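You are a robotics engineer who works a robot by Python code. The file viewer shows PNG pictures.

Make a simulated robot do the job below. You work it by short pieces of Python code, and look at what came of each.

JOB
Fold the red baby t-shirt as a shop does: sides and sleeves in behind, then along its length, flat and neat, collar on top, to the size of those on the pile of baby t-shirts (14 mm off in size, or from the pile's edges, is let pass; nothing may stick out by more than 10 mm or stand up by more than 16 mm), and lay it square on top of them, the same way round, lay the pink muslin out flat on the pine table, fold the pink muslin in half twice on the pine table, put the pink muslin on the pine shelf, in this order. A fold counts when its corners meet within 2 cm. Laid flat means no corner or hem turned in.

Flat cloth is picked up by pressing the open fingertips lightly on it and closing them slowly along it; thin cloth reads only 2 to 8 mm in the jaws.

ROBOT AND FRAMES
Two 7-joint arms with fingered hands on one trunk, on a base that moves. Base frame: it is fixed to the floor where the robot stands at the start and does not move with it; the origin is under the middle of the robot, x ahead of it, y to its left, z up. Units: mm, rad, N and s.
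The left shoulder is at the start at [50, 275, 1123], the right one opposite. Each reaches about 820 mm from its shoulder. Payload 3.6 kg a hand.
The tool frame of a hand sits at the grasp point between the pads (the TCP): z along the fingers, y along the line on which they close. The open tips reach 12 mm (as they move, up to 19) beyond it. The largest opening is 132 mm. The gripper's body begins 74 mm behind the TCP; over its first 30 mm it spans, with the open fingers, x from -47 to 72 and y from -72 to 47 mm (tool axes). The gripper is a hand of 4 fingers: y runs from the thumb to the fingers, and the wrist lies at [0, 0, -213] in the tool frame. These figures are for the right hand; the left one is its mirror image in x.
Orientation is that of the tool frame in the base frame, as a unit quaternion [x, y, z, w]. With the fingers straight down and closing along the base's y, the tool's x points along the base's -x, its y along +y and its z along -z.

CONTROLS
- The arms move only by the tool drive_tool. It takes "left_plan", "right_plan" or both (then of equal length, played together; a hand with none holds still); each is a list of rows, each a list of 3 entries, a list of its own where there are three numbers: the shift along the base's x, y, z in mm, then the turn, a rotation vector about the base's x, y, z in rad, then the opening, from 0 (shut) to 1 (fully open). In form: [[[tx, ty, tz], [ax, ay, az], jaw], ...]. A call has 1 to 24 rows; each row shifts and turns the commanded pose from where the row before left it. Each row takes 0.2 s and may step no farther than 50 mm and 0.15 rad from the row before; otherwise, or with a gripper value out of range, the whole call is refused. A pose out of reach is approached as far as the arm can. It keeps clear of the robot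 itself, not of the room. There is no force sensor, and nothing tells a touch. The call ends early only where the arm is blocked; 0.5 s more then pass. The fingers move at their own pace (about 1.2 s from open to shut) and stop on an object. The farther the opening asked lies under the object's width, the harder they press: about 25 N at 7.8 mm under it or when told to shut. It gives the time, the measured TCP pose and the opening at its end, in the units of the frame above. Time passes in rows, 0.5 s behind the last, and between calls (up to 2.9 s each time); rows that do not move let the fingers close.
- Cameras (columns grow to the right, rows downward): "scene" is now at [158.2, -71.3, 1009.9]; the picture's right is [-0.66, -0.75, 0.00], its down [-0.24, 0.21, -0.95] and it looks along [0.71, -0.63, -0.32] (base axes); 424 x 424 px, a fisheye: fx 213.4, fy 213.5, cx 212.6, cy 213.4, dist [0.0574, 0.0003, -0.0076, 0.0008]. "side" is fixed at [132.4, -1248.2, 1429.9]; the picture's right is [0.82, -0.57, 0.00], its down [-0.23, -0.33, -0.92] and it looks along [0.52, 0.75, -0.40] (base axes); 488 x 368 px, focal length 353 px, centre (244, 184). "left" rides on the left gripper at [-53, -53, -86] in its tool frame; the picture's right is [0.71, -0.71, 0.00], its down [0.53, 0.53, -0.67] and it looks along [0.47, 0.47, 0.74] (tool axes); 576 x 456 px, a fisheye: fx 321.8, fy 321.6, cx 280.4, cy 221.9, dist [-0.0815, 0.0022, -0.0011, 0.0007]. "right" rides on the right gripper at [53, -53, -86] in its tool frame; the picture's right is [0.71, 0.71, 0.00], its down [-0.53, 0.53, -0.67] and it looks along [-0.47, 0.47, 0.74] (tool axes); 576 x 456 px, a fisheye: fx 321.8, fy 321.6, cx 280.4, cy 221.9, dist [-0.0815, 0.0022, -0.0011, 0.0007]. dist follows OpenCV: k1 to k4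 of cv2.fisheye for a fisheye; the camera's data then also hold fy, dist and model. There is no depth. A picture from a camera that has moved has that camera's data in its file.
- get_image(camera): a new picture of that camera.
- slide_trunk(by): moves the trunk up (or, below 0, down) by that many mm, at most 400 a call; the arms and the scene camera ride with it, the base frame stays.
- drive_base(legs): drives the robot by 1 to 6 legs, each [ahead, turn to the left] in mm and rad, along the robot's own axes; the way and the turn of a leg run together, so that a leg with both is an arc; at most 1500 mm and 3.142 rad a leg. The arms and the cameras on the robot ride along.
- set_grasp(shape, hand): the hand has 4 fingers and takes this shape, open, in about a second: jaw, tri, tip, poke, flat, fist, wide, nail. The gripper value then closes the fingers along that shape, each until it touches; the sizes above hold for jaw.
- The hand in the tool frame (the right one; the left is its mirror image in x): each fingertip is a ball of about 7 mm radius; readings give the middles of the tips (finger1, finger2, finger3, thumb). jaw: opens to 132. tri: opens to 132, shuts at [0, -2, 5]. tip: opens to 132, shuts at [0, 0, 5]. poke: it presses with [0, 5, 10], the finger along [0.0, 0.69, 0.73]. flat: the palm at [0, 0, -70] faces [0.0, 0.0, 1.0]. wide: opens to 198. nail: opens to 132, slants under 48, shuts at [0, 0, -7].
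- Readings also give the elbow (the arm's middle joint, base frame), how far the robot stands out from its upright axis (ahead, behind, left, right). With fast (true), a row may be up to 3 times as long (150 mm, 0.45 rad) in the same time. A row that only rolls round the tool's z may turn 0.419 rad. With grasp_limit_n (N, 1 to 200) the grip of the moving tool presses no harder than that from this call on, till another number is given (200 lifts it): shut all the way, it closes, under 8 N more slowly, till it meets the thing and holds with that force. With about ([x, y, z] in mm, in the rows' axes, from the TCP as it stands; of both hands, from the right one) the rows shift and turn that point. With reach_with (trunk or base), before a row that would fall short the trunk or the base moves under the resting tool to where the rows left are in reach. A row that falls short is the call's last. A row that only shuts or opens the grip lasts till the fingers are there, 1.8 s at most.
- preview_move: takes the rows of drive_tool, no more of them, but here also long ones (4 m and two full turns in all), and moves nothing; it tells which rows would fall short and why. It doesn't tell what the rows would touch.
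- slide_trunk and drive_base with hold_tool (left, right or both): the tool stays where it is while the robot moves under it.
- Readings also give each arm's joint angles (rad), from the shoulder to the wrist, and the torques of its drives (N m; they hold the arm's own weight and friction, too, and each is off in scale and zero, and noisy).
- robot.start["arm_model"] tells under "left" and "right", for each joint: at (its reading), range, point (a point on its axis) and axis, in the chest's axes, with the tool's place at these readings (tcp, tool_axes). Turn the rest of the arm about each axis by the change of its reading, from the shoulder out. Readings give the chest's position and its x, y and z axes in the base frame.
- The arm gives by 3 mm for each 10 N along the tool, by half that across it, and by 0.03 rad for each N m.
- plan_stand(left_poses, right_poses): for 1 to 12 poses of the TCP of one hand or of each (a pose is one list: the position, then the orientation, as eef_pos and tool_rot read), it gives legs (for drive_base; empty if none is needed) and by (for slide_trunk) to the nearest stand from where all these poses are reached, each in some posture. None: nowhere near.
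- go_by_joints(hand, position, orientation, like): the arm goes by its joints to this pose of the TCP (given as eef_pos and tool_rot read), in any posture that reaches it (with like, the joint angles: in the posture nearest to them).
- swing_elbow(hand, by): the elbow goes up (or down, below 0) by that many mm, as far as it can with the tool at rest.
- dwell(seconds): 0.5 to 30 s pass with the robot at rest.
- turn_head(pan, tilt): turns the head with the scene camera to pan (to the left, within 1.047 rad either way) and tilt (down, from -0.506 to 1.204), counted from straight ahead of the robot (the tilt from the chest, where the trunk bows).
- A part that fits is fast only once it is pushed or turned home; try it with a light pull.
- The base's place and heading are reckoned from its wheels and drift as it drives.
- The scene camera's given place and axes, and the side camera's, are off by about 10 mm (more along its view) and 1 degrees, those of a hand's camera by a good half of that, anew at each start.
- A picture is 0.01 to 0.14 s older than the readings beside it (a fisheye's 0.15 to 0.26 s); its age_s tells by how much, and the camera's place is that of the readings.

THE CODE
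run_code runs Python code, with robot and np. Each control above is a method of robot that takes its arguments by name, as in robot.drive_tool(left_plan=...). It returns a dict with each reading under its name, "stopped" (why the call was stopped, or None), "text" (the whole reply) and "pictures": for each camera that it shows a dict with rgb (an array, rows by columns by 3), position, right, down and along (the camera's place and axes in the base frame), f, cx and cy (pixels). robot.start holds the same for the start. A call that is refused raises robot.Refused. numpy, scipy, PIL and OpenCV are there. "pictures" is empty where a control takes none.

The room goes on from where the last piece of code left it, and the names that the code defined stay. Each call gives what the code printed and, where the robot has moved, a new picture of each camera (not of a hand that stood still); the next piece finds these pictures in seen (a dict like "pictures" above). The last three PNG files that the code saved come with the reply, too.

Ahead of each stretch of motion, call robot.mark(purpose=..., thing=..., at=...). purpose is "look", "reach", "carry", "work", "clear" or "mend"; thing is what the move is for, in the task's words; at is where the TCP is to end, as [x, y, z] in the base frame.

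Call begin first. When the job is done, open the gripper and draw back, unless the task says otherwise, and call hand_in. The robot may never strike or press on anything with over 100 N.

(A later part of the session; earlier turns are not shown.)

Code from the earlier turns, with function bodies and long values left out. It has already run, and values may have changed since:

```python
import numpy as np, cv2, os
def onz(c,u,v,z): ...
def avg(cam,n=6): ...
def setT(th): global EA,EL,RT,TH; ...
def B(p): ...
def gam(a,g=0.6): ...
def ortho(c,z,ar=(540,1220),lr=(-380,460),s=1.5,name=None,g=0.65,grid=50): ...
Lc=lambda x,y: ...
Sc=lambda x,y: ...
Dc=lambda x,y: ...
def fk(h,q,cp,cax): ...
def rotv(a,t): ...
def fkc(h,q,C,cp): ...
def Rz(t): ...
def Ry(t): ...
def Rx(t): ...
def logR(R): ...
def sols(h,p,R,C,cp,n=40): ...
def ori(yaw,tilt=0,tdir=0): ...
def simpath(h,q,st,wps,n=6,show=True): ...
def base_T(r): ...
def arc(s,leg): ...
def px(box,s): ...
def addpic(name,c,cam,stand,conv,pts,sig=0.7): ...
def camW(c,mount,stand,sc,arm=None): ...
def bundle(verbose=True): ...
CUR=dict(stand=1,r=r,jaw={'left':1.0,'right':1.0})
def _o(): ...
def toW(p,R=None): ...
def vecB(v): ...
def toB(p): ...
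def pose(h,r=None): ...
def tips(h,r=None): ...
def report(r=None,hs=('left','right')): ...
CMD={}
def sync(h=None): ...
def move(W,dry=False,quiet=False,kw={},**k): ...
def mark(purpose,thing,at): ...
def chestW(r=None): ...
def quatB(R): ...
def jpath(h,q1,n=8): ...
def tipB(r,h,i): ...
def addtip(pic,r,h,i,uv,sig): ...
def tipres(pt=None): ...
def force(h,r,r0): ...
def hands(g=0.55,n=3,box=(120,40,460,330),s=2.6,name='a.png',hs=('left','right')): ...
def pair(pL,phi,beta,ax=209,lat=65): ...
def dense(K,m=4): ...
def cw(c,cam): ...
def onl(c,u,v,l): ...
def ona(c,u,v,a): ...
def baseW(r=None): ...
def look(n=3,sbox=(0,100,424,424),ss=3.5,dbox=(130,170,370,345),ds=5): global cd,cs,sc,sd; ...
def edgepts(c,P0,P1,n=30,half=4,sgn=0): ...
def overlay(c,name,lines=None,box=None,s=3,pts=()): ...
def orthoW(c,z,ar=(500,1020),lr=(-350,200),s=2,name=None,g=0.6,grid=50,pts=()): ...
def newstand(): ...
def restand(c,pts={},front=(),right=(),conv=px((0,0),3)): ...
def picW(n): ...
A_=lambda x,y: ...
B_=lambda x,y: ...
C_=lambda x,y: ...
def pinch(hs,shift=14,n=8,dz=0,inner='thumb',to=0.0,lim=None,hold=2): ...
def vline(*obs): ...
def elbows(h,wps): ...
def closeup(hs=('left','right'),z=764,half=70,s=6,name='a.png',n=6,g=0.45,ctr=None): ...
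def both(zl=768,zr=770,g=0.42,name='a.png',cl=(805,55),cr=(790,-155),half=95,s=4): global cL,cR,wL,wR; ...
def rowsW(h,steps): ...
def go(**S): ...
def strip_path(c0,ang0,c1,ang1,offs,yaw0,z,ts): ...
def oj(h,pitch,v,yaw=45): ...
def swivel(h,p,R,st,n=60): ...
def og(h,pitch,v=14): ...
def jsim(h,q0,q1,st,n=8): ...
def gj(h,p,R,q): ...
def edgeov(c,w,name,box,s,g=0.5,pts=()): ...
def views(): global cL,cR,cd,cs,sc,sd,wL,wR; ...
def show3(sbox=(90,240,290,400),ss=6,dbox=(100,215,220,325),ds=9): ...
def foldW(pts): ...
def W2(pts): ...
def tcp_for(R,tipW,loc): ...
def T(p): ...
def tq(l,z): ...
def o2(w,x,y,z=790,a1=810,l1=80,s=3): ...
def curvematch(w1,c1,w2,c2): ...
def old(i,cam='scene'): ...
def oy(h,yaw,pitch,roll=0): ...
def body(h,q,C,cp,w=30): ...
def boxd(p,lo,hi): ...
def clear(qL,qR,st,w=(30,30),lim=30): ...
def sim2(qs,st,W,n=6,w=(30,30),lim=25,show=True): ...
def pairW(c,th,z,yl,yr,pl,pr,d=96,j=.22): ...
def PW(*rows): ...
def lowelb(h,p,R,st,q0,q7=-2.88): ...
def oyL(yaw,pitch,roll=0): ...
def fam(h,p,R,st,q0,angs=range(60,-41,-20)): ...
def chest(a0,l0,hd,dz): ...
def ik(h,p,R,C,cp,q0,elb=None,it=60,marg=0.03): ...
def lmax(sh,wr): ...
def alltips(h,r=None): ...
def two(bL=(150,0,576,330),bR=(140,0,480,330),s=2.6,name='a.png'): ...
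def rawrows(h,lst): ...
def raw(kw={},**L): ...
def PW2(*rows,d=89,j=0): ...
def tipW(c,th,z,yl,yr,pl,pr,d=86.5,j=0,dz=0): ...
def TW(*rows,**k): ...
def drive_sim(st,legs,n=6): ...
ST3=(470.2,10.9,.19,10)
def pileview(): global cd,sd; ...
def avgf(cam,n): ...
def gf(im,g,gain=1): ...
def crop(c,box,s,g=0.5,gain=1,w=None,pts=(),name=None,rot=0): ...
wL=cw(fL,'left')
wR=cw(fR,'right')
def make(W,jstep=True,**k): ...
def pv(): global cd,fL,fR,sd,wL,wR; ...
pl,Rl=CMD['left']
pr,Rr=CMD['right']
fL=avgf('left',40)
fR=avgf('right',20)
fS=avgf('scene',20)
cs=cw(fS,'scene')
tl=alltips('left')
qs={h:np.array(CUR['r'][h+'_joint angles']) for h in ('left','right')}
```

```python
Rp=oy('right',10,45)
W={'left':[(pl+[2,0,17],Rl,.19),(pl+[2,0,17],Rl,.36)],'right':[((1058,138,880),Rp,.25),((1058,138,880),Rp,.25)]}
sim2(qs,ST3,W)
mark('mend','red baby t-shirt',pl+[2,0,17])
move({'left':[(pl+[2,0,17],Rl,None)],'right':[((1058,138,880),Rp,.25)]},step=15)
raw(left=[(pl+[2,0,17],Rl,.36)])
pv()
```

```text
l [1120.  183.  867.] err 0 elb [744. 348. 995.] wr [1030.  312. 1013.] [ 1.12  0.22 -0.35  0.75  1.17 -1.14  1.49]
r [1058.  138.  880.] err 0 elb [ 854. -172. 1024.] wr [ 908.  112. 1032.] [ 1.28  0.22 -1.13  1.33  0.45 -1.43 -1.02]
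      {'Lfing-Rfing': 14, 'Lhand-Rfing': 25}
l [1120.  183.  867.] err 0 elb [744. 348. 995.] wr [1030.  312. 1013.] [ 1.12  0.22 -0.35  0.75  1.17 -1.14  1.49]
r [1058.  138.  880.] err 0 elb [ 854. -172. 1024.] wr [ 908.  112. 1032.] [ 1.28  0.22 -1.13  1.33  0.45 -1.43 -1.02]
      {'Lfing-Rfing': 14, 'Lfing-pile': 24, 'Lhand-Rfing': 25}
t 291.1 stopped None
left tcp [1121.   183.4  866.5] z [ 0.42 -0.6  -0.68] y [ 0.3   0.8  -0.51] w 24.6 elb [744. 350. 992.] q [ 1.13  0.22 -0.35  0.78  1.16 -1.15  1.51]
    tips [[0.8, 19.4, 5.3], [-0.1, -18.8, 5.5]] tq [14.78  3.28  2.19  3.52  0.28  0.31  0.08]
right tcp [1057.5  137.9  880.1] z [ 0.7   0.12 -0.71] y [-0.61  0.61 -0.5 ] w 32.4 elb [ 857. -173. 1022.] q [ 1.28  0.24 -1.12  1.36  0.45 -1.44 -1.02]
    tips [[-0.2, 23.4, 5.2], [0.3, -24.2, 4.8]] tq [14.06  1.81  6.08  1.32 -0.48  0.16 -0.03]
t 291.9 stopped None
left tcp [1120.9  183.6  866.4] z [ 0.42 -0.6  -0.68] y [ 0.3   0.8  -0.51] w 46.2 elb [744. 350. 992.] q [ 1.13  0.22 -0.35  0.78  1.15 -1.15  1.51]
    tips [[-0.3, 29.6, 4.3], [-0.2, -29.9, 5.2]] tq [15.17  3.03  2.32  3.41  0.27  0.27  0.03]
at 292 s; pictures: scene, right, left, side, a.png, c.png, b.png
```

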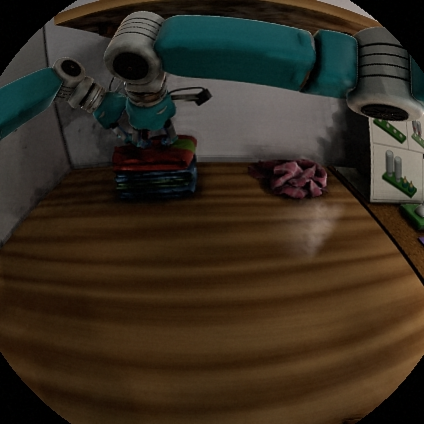

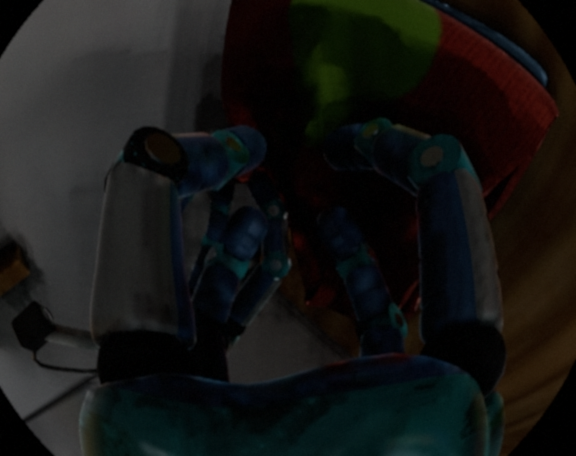

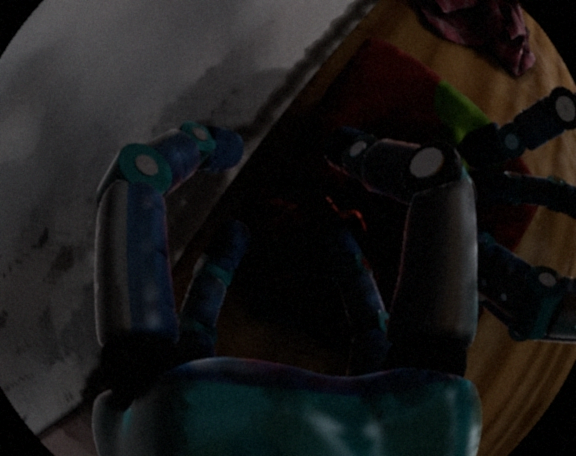

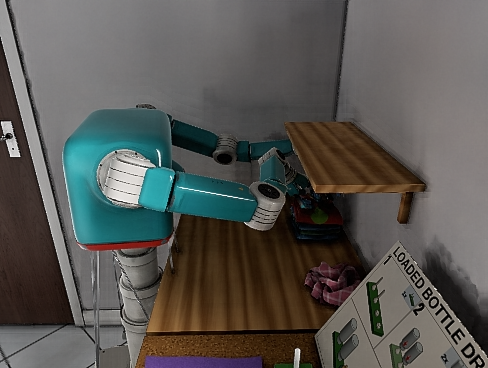

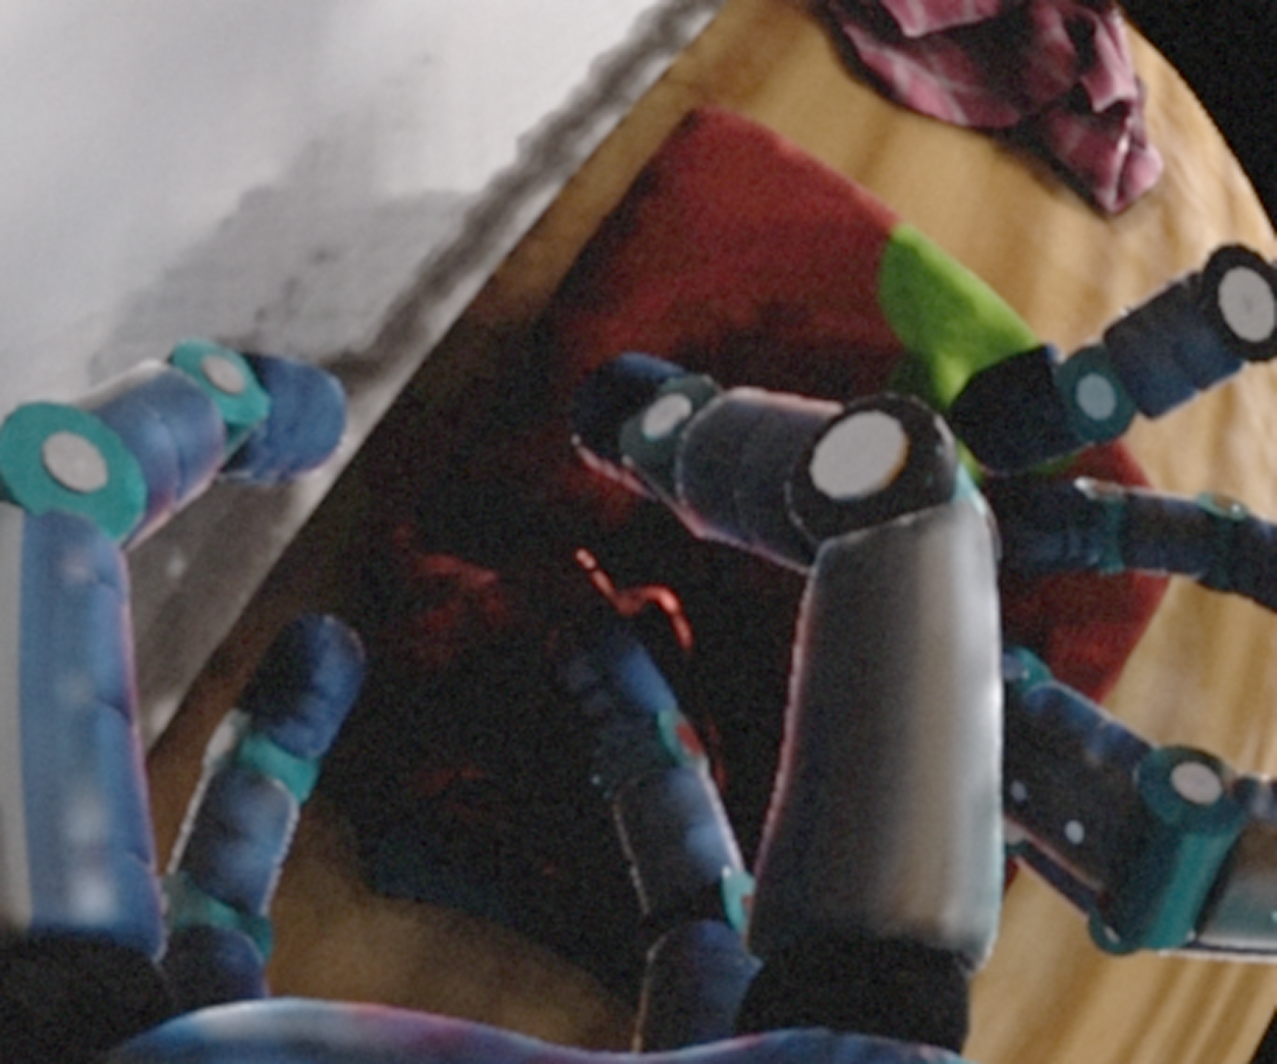

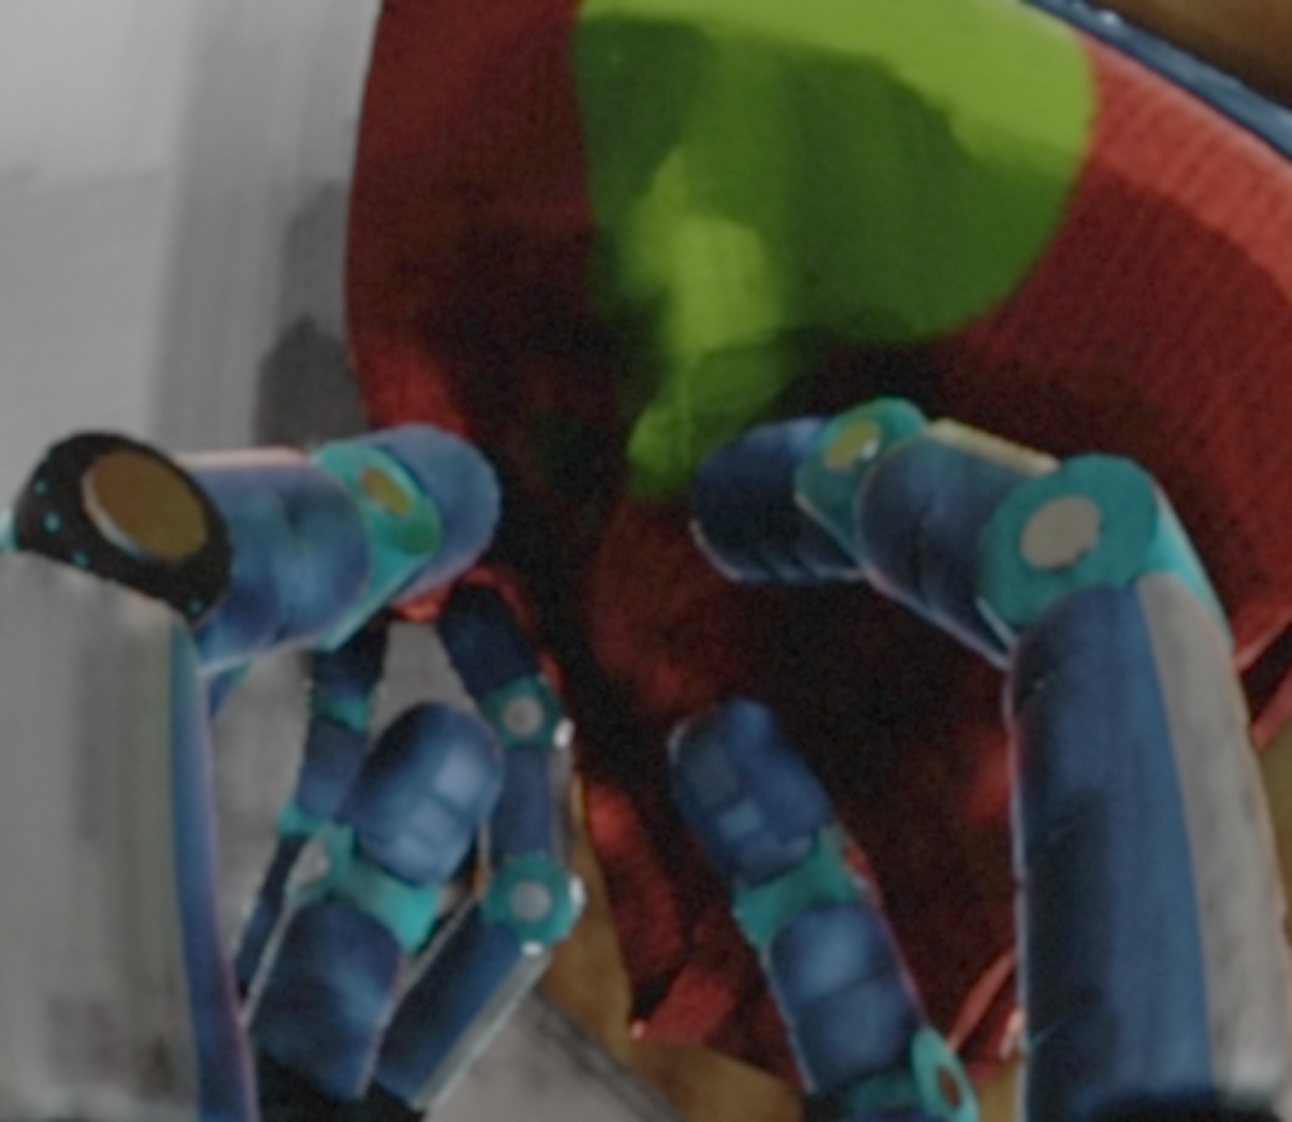

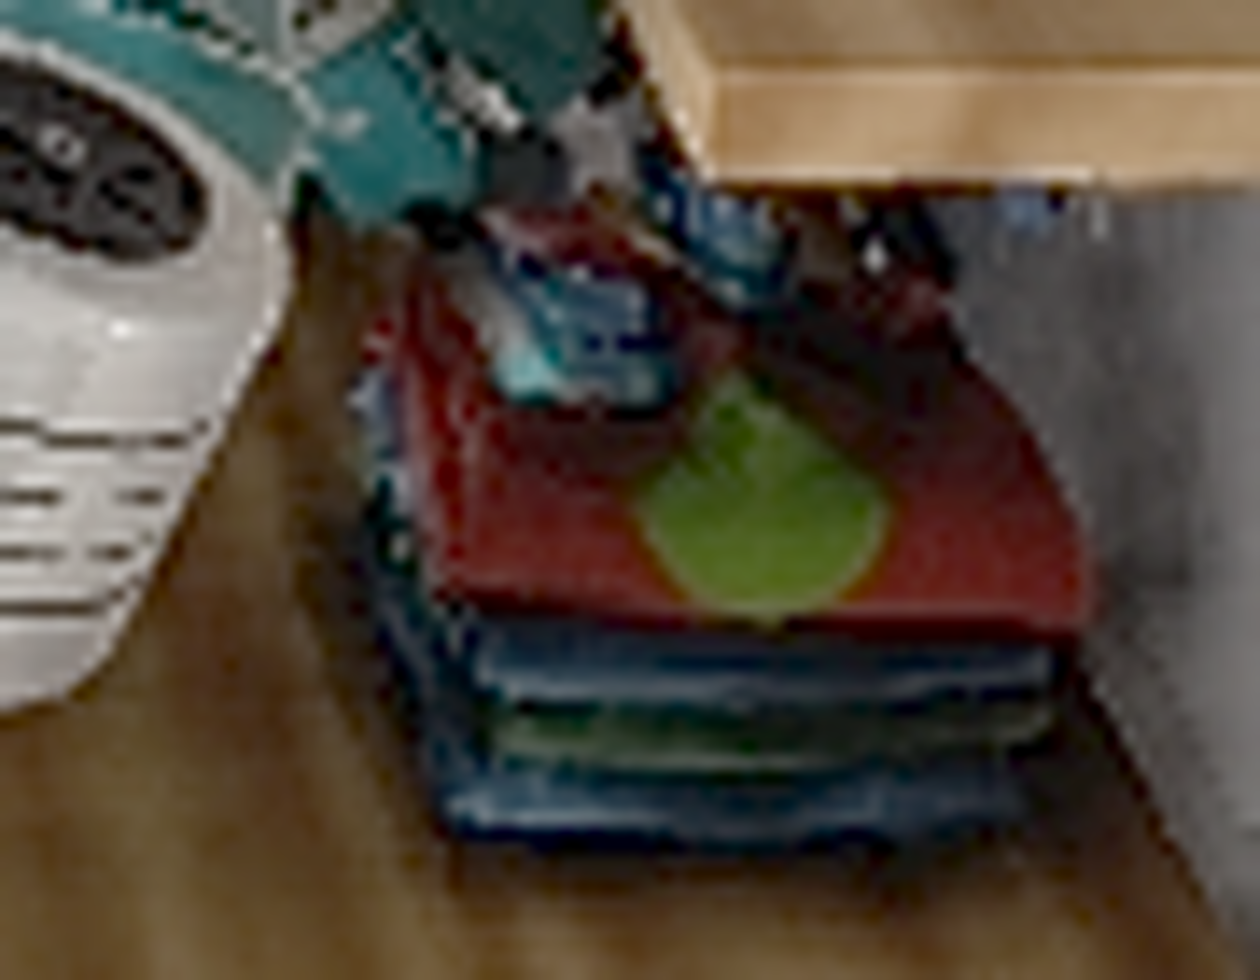

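```python
fL=avgf('left',60); fR=avgf('right',40)
tl=alltips('left'); print(np.round(tl))
crop(fL,(220,150,420,340),6,0.6,10,name='a.png')
crop(fR,(210,130,360,330),6,0.5,5,w=wR,pts=tl,name='c.png');
```

```text
[[1148.  180.  878.]
 [1132.  205.  848.]
 [1097.  180.  847.]
 [1114.  157.  878.]]
at 292 s; pictures: a.png, c.png
```

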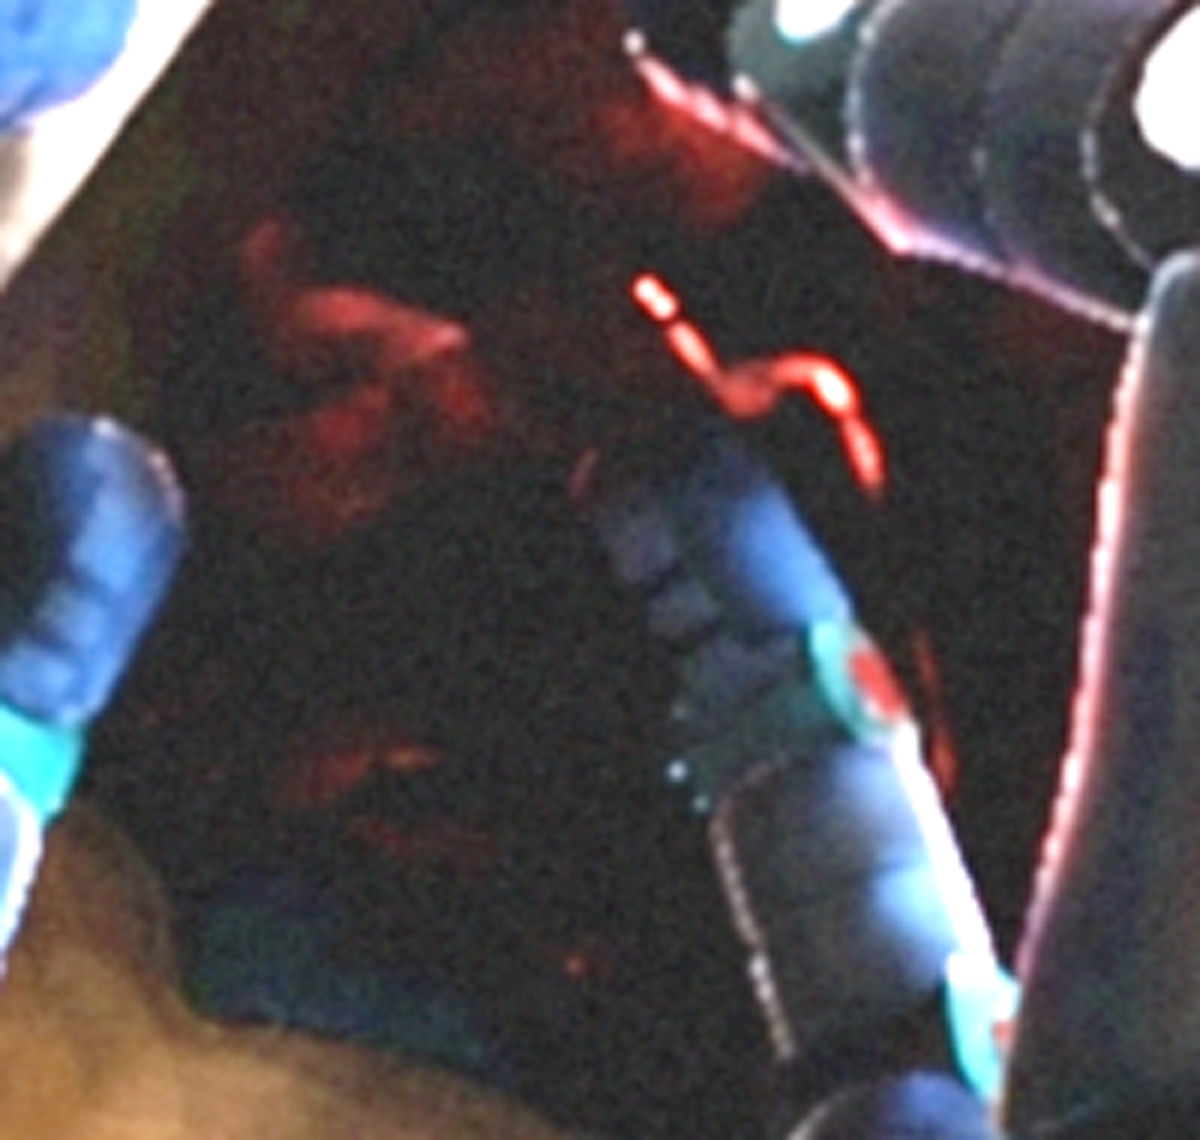

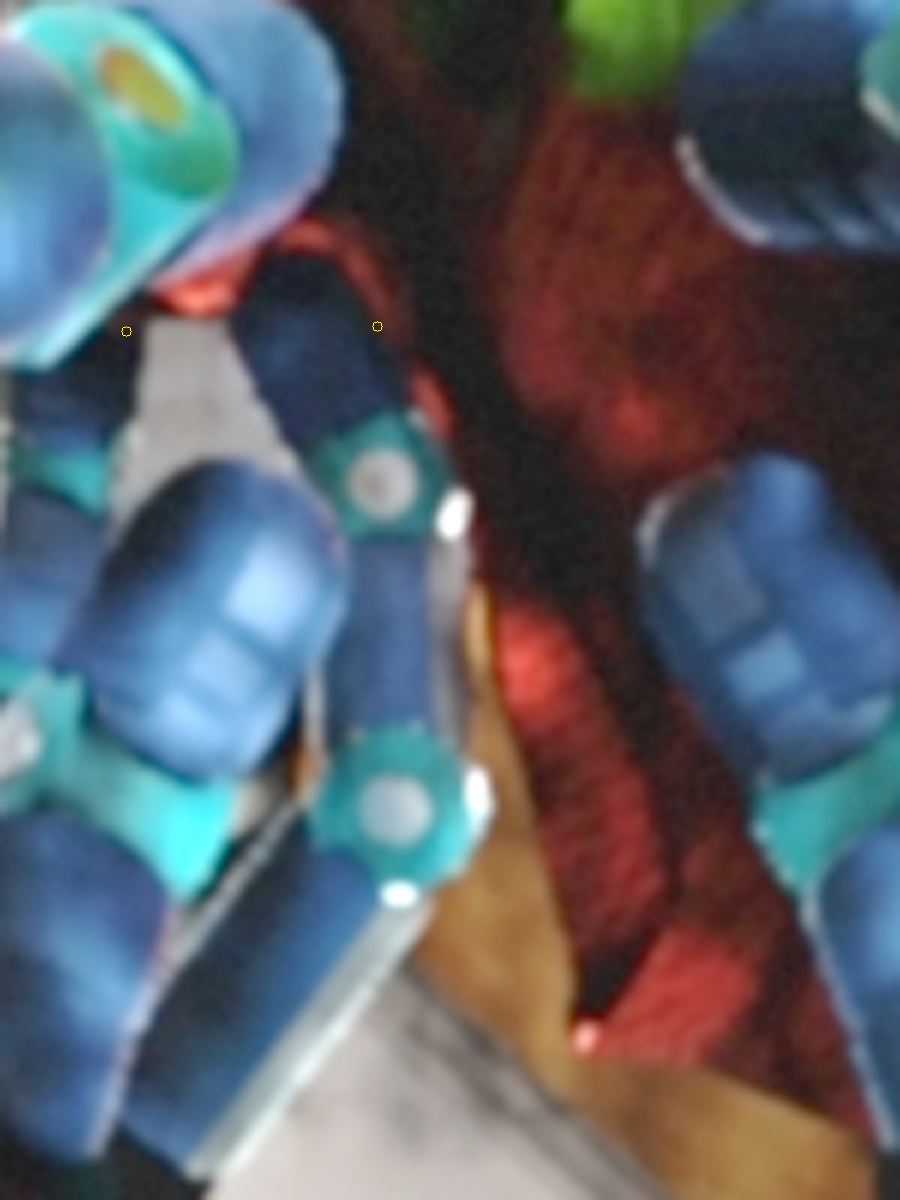

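```python
qs={h:np.array(CUR['r'][h+'_joint angles']) for h in ('left','right')}
C,cp=chest(*ST3)
pl2=CMD['left'][0]; print(pl2)
qL=qs['left']
res=[]
for yaw in (0,10,20,30,45):
  for pit in (35,45):
    for j in (0.05,0.15,0.25):
      R=oy('right',yaw,pit); rad=7+66*j
      for ta in (1085,1100,1115):
        for tl_ in (160,150,140,130,120):
            p=np.array([ta,tl_,838.])-R@np.array([0,rad,5])
            q,e,_=ik('right',p,R,C,cp,qs['right'],it=25)
            c=clear(qL,q,np.array(ST3),(46,j*132),25); m=min([v for k,v in c.items() if 'pile' not in k]+[25])
            if m>=7 and e<1: res.append((np.hypot(ta-1105,tl_-175),yaw,pit,j,ta,tl_,m,p.round())); break
res.sort(key=lambda x:x[0])
for x in res[:25]: print(x)
```

```text
[1120.5  183.   866.5]
(np.float64(32.01562118716424), 0, 35, 0.05, 1085, 150, 7, array([1085.,  143.,  847.]))
(np.float64(32.01562118716424), 0, 35, 0.15, 1085, 150, 8, array([1088.,  138.,  851.]))
(np.float64(32.01562118716424), 10, 35, 0.05, 1085, 150, 7, array([1086.,  143.,  847.]))
(np.float64(32.01562118716424), 10, 35, 0.15, 1085, 150, 7, array([1090.,  139.,  851.]))
(np.float64(32.01562118716424), 10, 35, 0.25, 1085, 150, 8, array([1093.,  135.,  854.]))
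(np.float64(32.01562118716424), 20, 35, 0.05, 1085, 150, 7, array([1088.,  143.,  847.]))
(np.float64(32.01562118716424), 30, 35, 0.05, 1085, 150, 8, array([1089.,  144.,  847.]))
(np.float64(32.01562118716424), 45, 35, 0.05, 1085, 150, 8, array([1090.,  145.,  847.]))
(np.float64(35.35533905932738), 20, 35, 0.05, 1100, 140, 8, array([1103.,  133.,  847.]))
(np.float64(35.35533905932738), 30, 35, 0.05, 1100, 140, 11, array([1104.,  134.,  847.]))
(np.float64(35.35533905932738), 45, 35, 0.05, 1100, 140, 13, array([1105.,  135.,  847.]))
(np.float64(35.35533905932738), 45, 35, 0.15, 1100, 140, 8, array([1110.,  134.,  851.]))
(np.float64(35.35533905932738), 45, 45, 0.05, 1100, 140, 9, array([1106.,  136.,  847.]))
(np.float64(40.311288741492746), 0, 45, 0.05, 1085, 140, 7, array([1087.,  133.,  847.]))
(np.float64(40.311288741492746), 10, 45, 0.05, 1085, 140, 10, array([1088.,  133.,  847.]))
(np.float64(40.311288741492746), 20, 35, 0.15, 1085, 140, 14, array([1092.,  130.,  851.]))
(np.float64(40.311288741492746), 20, 35, 0.25, 1085, 140, 9, array([1096.,  126.,  854.]))
(np.float64(40.311288741492746), 20, 45, 0.05, 1085, 140, 13, array([1089.,  134.,  847.]))
(np.float64(40.311288741492746), 20, 45, 0.15, 1085, 140, 8, array([1094.,  130.,  850.]))
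(np.float64(40.311288741492746), 30, 35, 0.15, 1085, 140, 14, array([1093.,  131.,  851.]))
(np.float64(40.311288741492746), 30, 35, 0.25, 1085, 140, 10, array([1098.,  128.,  854.]))
(np.float64(40.311288741492746), 30, 45, 0.05, 1085, 140, 13, array([1090.,  134.,  847.]))
(np.float64(40.311288741492746), 30, 45, 0.15, 1085, 140, 10, array([1095.,  132.,  850.]))
(np.float64(40.311288741492746), 45, 35, 0.15, 1085, 140, 12, array([1095.,  134.,  851.]))
(np.float64(40.311288741492746), 45, 35, 0.25, 1085, 140, 9, array([1101.,  132.,  854.]))
at 292 s; pictures: none, as the robot has not moved
```

```python
f=px((210,130,360,330),6)
for nm,xy in dict(neckpt=(590,1040),band1=(560,900),band2=(500,620),rim=(380,290),rim2=(200,305),seam=(660,900)).items():
    print(nm,[onz(wR,*f(*xy),z).round() for z in (838,850)])
f=px((220,150,420,340),6)
for nm,xy in dict(r1=(650,290),r2=(740,400),r3=(820,370),r4=(870,480),r5=(945,790),tip=(640,490),b=(460,335),blue=(200,1000)).items():
    print(nm,[onz(wL,*f(*xy),z).round() for z in (838,850)])
Rp=oy('right',20,42); pp=np.array([1088,143,838.5])-Rp@np.array([0,23.5,5]); print(pp)
sim2(qs,ST3,{'left':[(pl2,Rl,.36),(pl2,Rl,.36),(pl2+[-8,11,4],Rl,.36),(pl2+[-16,22,8],Rl,.36),(pl2+[-24,30,14],oy('left',-51,41),.36)],
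 'right':[(pp+[-3,-2,16],Rp,.25),(pp,Rp,.25),(pp,Rp,.25),(pp,Rp,.25),(pp,Rp,.25)]});
```

```text
neckpt [array([1054.,  271.,  838.]), array([1049.,  248.,  850.])]
band1 [array([1065.,  250.,  838.]), array([1059.,  229.,  850.])]
band2 [array([1082.,  215.,  838.]), array([1074.,  198.,  850.])]
rim [array([1105.,  186.,  838.]), array([1095.,  172.,  850.])]
rim2 [array([1132.,  206.,  838.]), array([1118.,  190.,  850.])]
seam [array([1053.,  235.,  838.]), array([1049.,  216.,  850.])]
r1 [array([1107.,  166.,  838.]), array([1108.,  169.,  850.])]
r2 [array([1097.,  169.,  838.]), array([1098.,  171.,  850.])]
r3 [array([1093.,  164.,  838.]), array([1094.,  166.,  850.])]
r4 [array([1085.,  168.,  838.]), array([1087.,  171.,  850.])]
r5 [array([1066.,  185.,  838.]), array([1070.,  186.,  850.])]
tip [array([1099.,  179.,  838.]), array([1100.,  181.,  850.])]
b [array([1117.,  177.,  838.]), array([1117.,  179.,  850.])]
blue [array([1104.,  231.,  838.]), array([1105.,  228.,  850.])]
[1100.64  129.92  854.19]
l [1120.  183.  867.] err 0 elb [744. 347. 995.] wr [1030.  312. 1013.] [ 1.12  0.22 -0.34  0.75  1.17 -1.15  1.49]
r [1098.  128.  870.] err 0 elb [ 860. -202. 1022.] wr [ 948.   74. 1014.] [ 1.25  0.31 -1.14  1.3   0.47 -1.17 -1.19]
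      {'Lfing-Rfing': -9, 'Lfing-pile': 24}
l [1120.  183.  867.] err 0 elb [744. 347. 995.] wr [1030.  312. 1013.] [ 1.12  0.22 -0.34  0.75  1.17 -1.15  1.49]
r [1101.  130.  854.] err 0 elb [ 857. -198. 1015.] wr [951.  76. 998.] [ 1.23  0.29 -1.16  1.26  0.45 -1.13 -1.19]
      {'Lfing-Rfing': -10, 'Lfing-pile': 24, 'Rfing-pile': 15}
l [1112.  194.  871.] err 0 elb [737. 360. 986.] wr [1022.  323. 1017.] [ 1.08  0.25 -0.34  0.84  1.16 -1.18  1.52]
r [1101.  130.  854.] err 0 elb [ 857. -198. 1015.] wr [951.  76. 998.] [ 1.23  0.29 -1.16  1.26  0.45 -1.13 -1.19]
      {'Lfing-Rfing': -7, 'Rfing-pile': 15}
l [1104.  205.  875.] err 0 elb [730. 372. 980.] wr [1014.  334. 1021.] [ 1.05  0.29 -0.34  0.92  1.17 -1.2   1.54]
r [1101.  130.  854.] err 0 elb [ 857. -198. 1015.] wr [951.  76. 998.] [ 1.23  0.29 -1.16  1.26  0.45 -1.13 -1.19]
      {'Lfing-Rfing': -3, 'Rfing-pile': 15}
l [1096.  213.  881.] err 0 elb [715. 386. 961.] wr [ 995.  339. 1021.] [ 0.97  0.32 -0.33  1.08  1.13 -1.18  1.66]
r [1101.  130.  854.] err 0 elb [ 857. -198. 1015.] wr [951.  76. 998.] [ 1.23  0.29 -1.16  1.26  0.45 -1.13 -1.19]
      {'Lfing-Rfing': 4, 'Rfing-pile': 15, 'Lup-wallL': 12}
at 292 s; pictures: none, as the robot has not moved
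```

```python
Rp=oy('right',15,35); pp=np.array([1090,131,855.]); print([ (pp+Rp@np.array(t)).round() for t in ((23.5,0,5),(0,23.5,5))])
sim2(qs,ST3,{'left':[(pl2,Rl,.36),(pl2,Rl,.36),(pl2+[-10,10,4],Rl,.36),(pl2+[-22,20,8],Rl,.36),(pl2+[-32,24,14],oy('left',-48,41),.36)],
 'right':[(pp+[-12,-2,12],Rp,.25),(pp,Rp,.25),(pp,Rp,.25),(pp,Rp,.25),(pp,Rp,.25)]});
```

```text
[array([1089.,  114.,  839.]), array([1080.,  146.,  839.])]
l [1120.  183.  867.] err 0 elb [744. 347. 995.] wr [1030.  312. 1013.] [ 1.12  0.22 -0.34  0.75  1.17 -1.15  1.49]
r [1078.  129.  867.] err 0 elb [ 855. -200. 1008.] wr [908.  84. 990.] [ 1.21  0.29 -1.21  1.4   0.26 -1.27 -0.97]
      {'Lfing-Rfing': 10, 'Lfing-pile': 24}
l [1120.  183.  867.] err 0 elb [744. 347. 995.] wr [1030.  312. 1013.] [ 1.12  0.22 -0.34  0.75  1.17 -1.15  1.49]
r [1090.  131.  855.] err 0 elb [ 852. -195. 1005.] wr [920.  86. 978.] [ 1.21  0.27 -1.22  1.32  0.25 -1.21 -0.98]
      {'Lfing-Rfing': 4, 'Rfing-pile': 15, 'Lfing-pile': 24}
l [1110.  193.  871.] err 0 elb [736. 361. 984.] wr [1020.  322. 1017.] [ 1.07  0.26 -0.34  0.86  1.16 -1.18  1.53]
r [1090.  131.  855.] err 0 elb [ 852. -195. 1005.] wr [920.  86. 978.] [ 1.21  0.27 -1.22  1.32  0.25 -1.21 -0.98]
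      {'Lfing-Rfing': 1, 'Rfing-pile': 15}
l [1098.  203.  875.] err 0 elb [726. 375. 974.] wr [1008.  332. 1021.] [ 1.02  0.29 -0.34  0.97  1.16 -1.21  1.57]
r [1090.  131.  855.] err 0 elb [ 852. -195. 1005.] wr [920.  86. 978.] [ 1.21  0.27 -1.22  1.32  0.25 -1.21 -0.98]
      {'Lfing-Rfing': 1, 'Rfing-pile': 15, 'Lup-wallL': 23}
l [1088.  207.  881.] err 0 elb [706. 389. 949.] wr [ 980.  328. 1021.] [ 0.93  0.32 -0.34  1.18  1.06 -1.17  1.78]
r [1090.  131.  855.] err 0 elb [ 852. -195. 1005.] wr [920.  86. 978.] [ 1.21  0.27 -1.22  1.32  0.25 -1.21 -0.98]
      {'Lfing-Rfing': 2, 'Rfing-pile': 15, 'Lup-wallL': 9, 'Lfore-wallL': 23}
at 292 s; pictures: none, as the robot has not moved
```

```python
pp=np.array([1089,125,856.])
mark('mend','red baby t-shirt',pp)
move({'right':[(pp+[-3,0,14],Rp,None)]},step=15,quiet=True); r1=CUR['r']
move({'right':[(pp,Rp,None)]},step=5)
print(force('right',CUR['r'],r1),np.round(alltips('right')))
pv()
```

```text
t 294.5 stopped None
right tcp [1087.7  125.8  857.3] z [ 0.79  0.22 -0.58] y [-0.58  0.58 -0.57] w 32.4 elb [ 856. -202. 1003.] q [ 1.21  0.31 -1.2   1.38  0.26 -1.23 -0.99]
    tips [[0.7, 21.8, 5.3], [0.3, -24.2, 4.8]] tq [13.16  2.69  5.31  1.09 -0.13  0.08 -0.09]
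[-0.22  0.49  1.49] [[1088.  109.  840.]
 [1079.  139.  841.]
 [1097.  145.  868.]
 [1106.  113.  868.]]
at 295 s; pictures: scene, right, side, a.png, c.png, b.png
```

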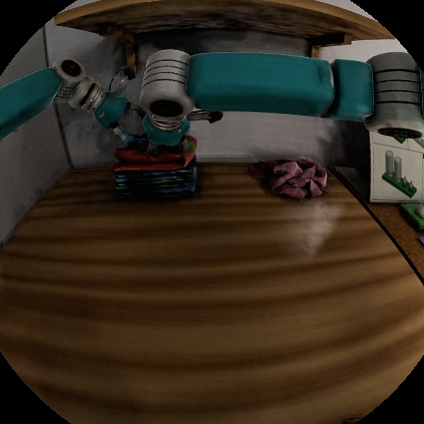

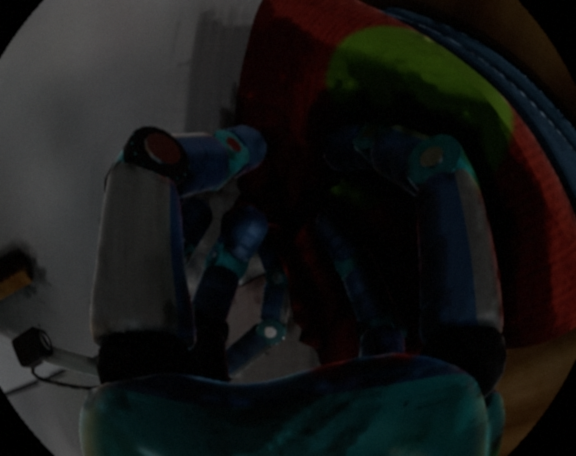

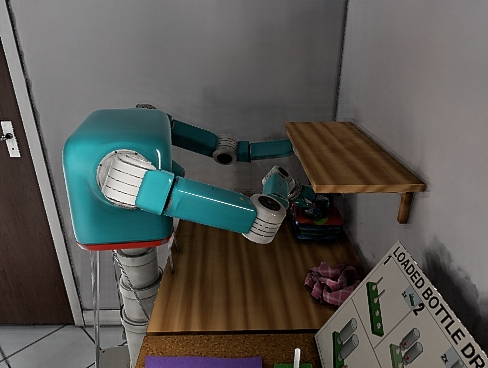

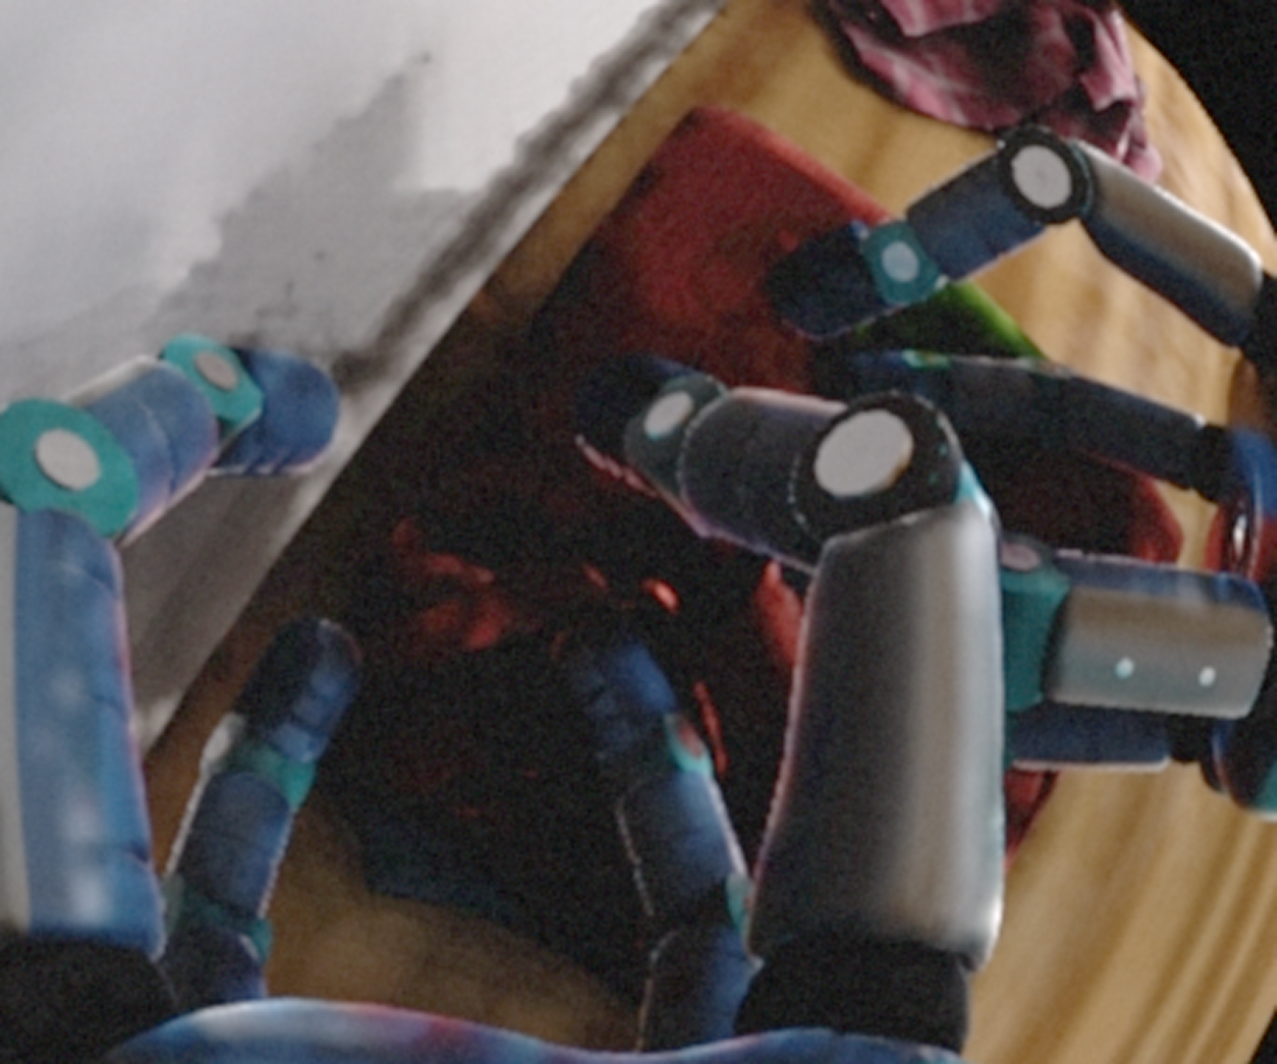

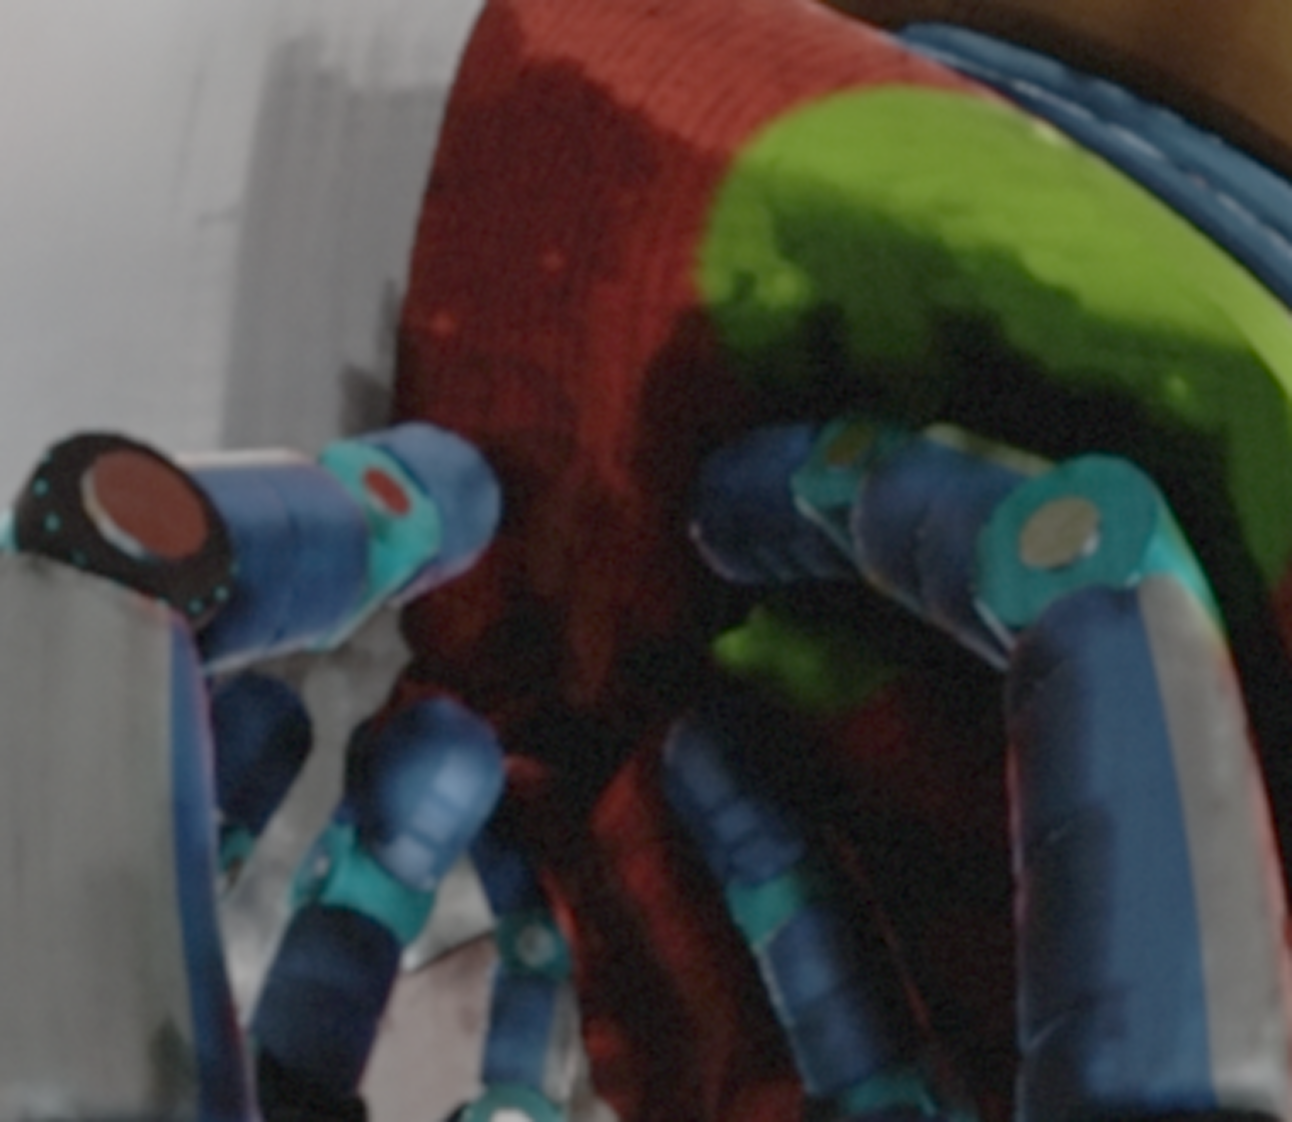

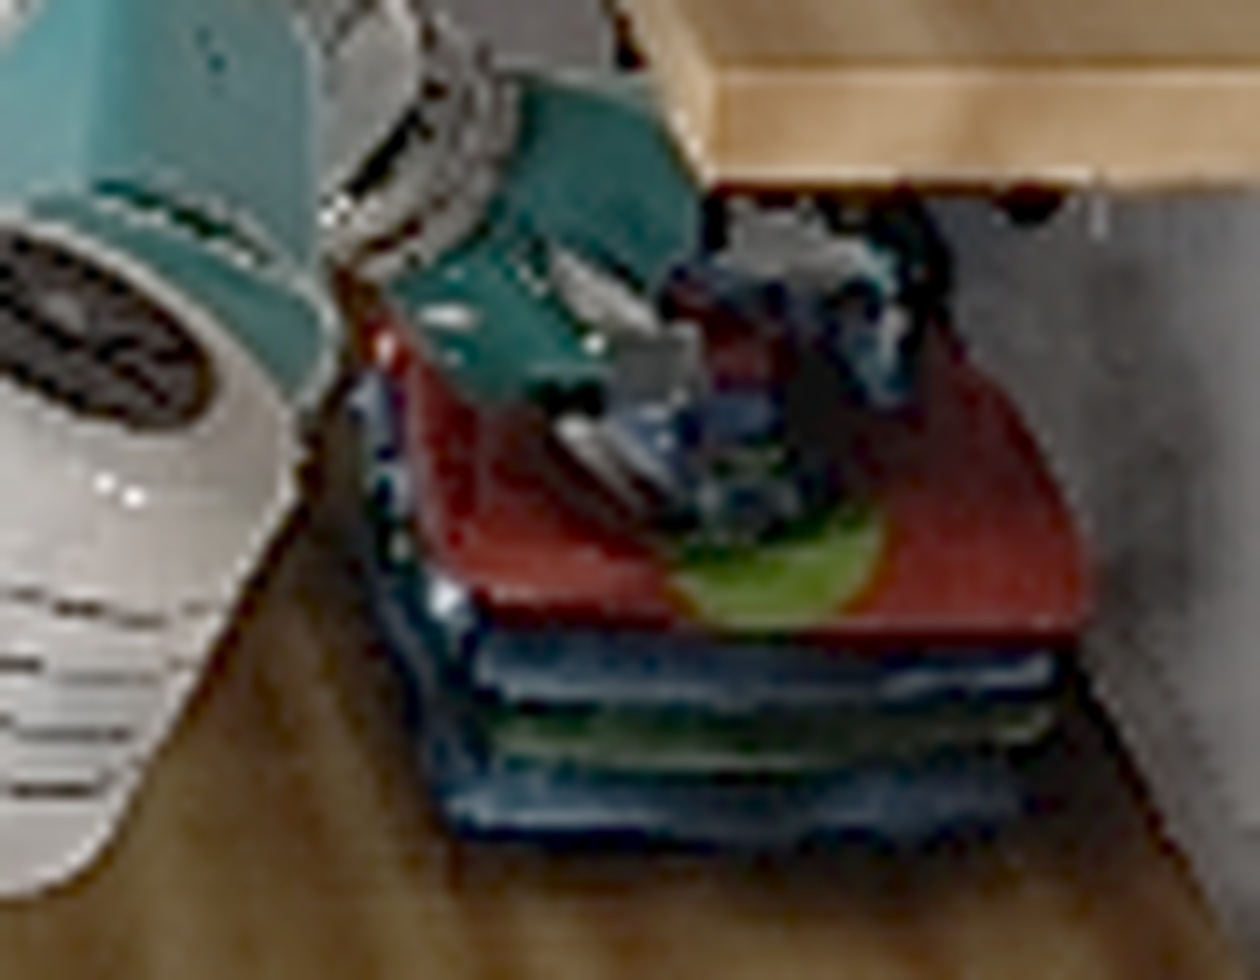

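```python
r2=CUR['r']; jr=CUR['jaw']['right']
mark('mend','red baby t-shirt',pl2+[-12,21,6])
raw(left=[(pl2+np.array([-12,21,6])*s,Rl,.36) for s in (0,.2,.4,.6,.8,1)],right=[(pp+[0,0,-1.5],Rp,jr)]*6)
print(force('right',CUR['r'],r1),force('left',CUR['r'],r2),np.round(alltips('left')))
pv(); fL=avgf('left',40); crop(fL,(220,130,420,340),5.5,0.6,10,name='a.png');
```

```text
t 296.6 stopped None
left tcp [1109.1  203.9  872.1] z [ 0.42 -0.6  -0.68] y [ 0.3   0.8  -0.51] w 46.5 elb [735. 370. 981.] q [ 1.07  0.27 -0.34  0.9   1.16 -1.19  1.54]
    tips [[-0.3, 29.6, 4.3], [-0.2, -29.9, 5.2]] tq [14.41  3.62  2.21  3.52  0.2   0.2   0.07]
right tcp [1088.   125.8  856.4] z [ 0.79  0.22 -0.58] y [-0.58  0.58 -0.57] w 32.7 elb [ 856. -202. 1002.] q [ 1.21  0.31 -1.2   1.38  0.26 -1.23 -0.99]
    tips [[-0.1, 23.2, 4.9], [0.3, -24.2, 4.8]] tq [12.03  2.4   5.05  0.45  0.04 -0.02 -0.11]
[-1.95 -0.82  4.14] [ 1.82 -1.5  -0.09] [[1136.  201.  884.]
 [1120.  225.  854.]
 [1085.  200.  853.]
 [1102.  177.  884.]]
at 297 s; pictures: scene, left, side, c.png, b.png, a.png
```

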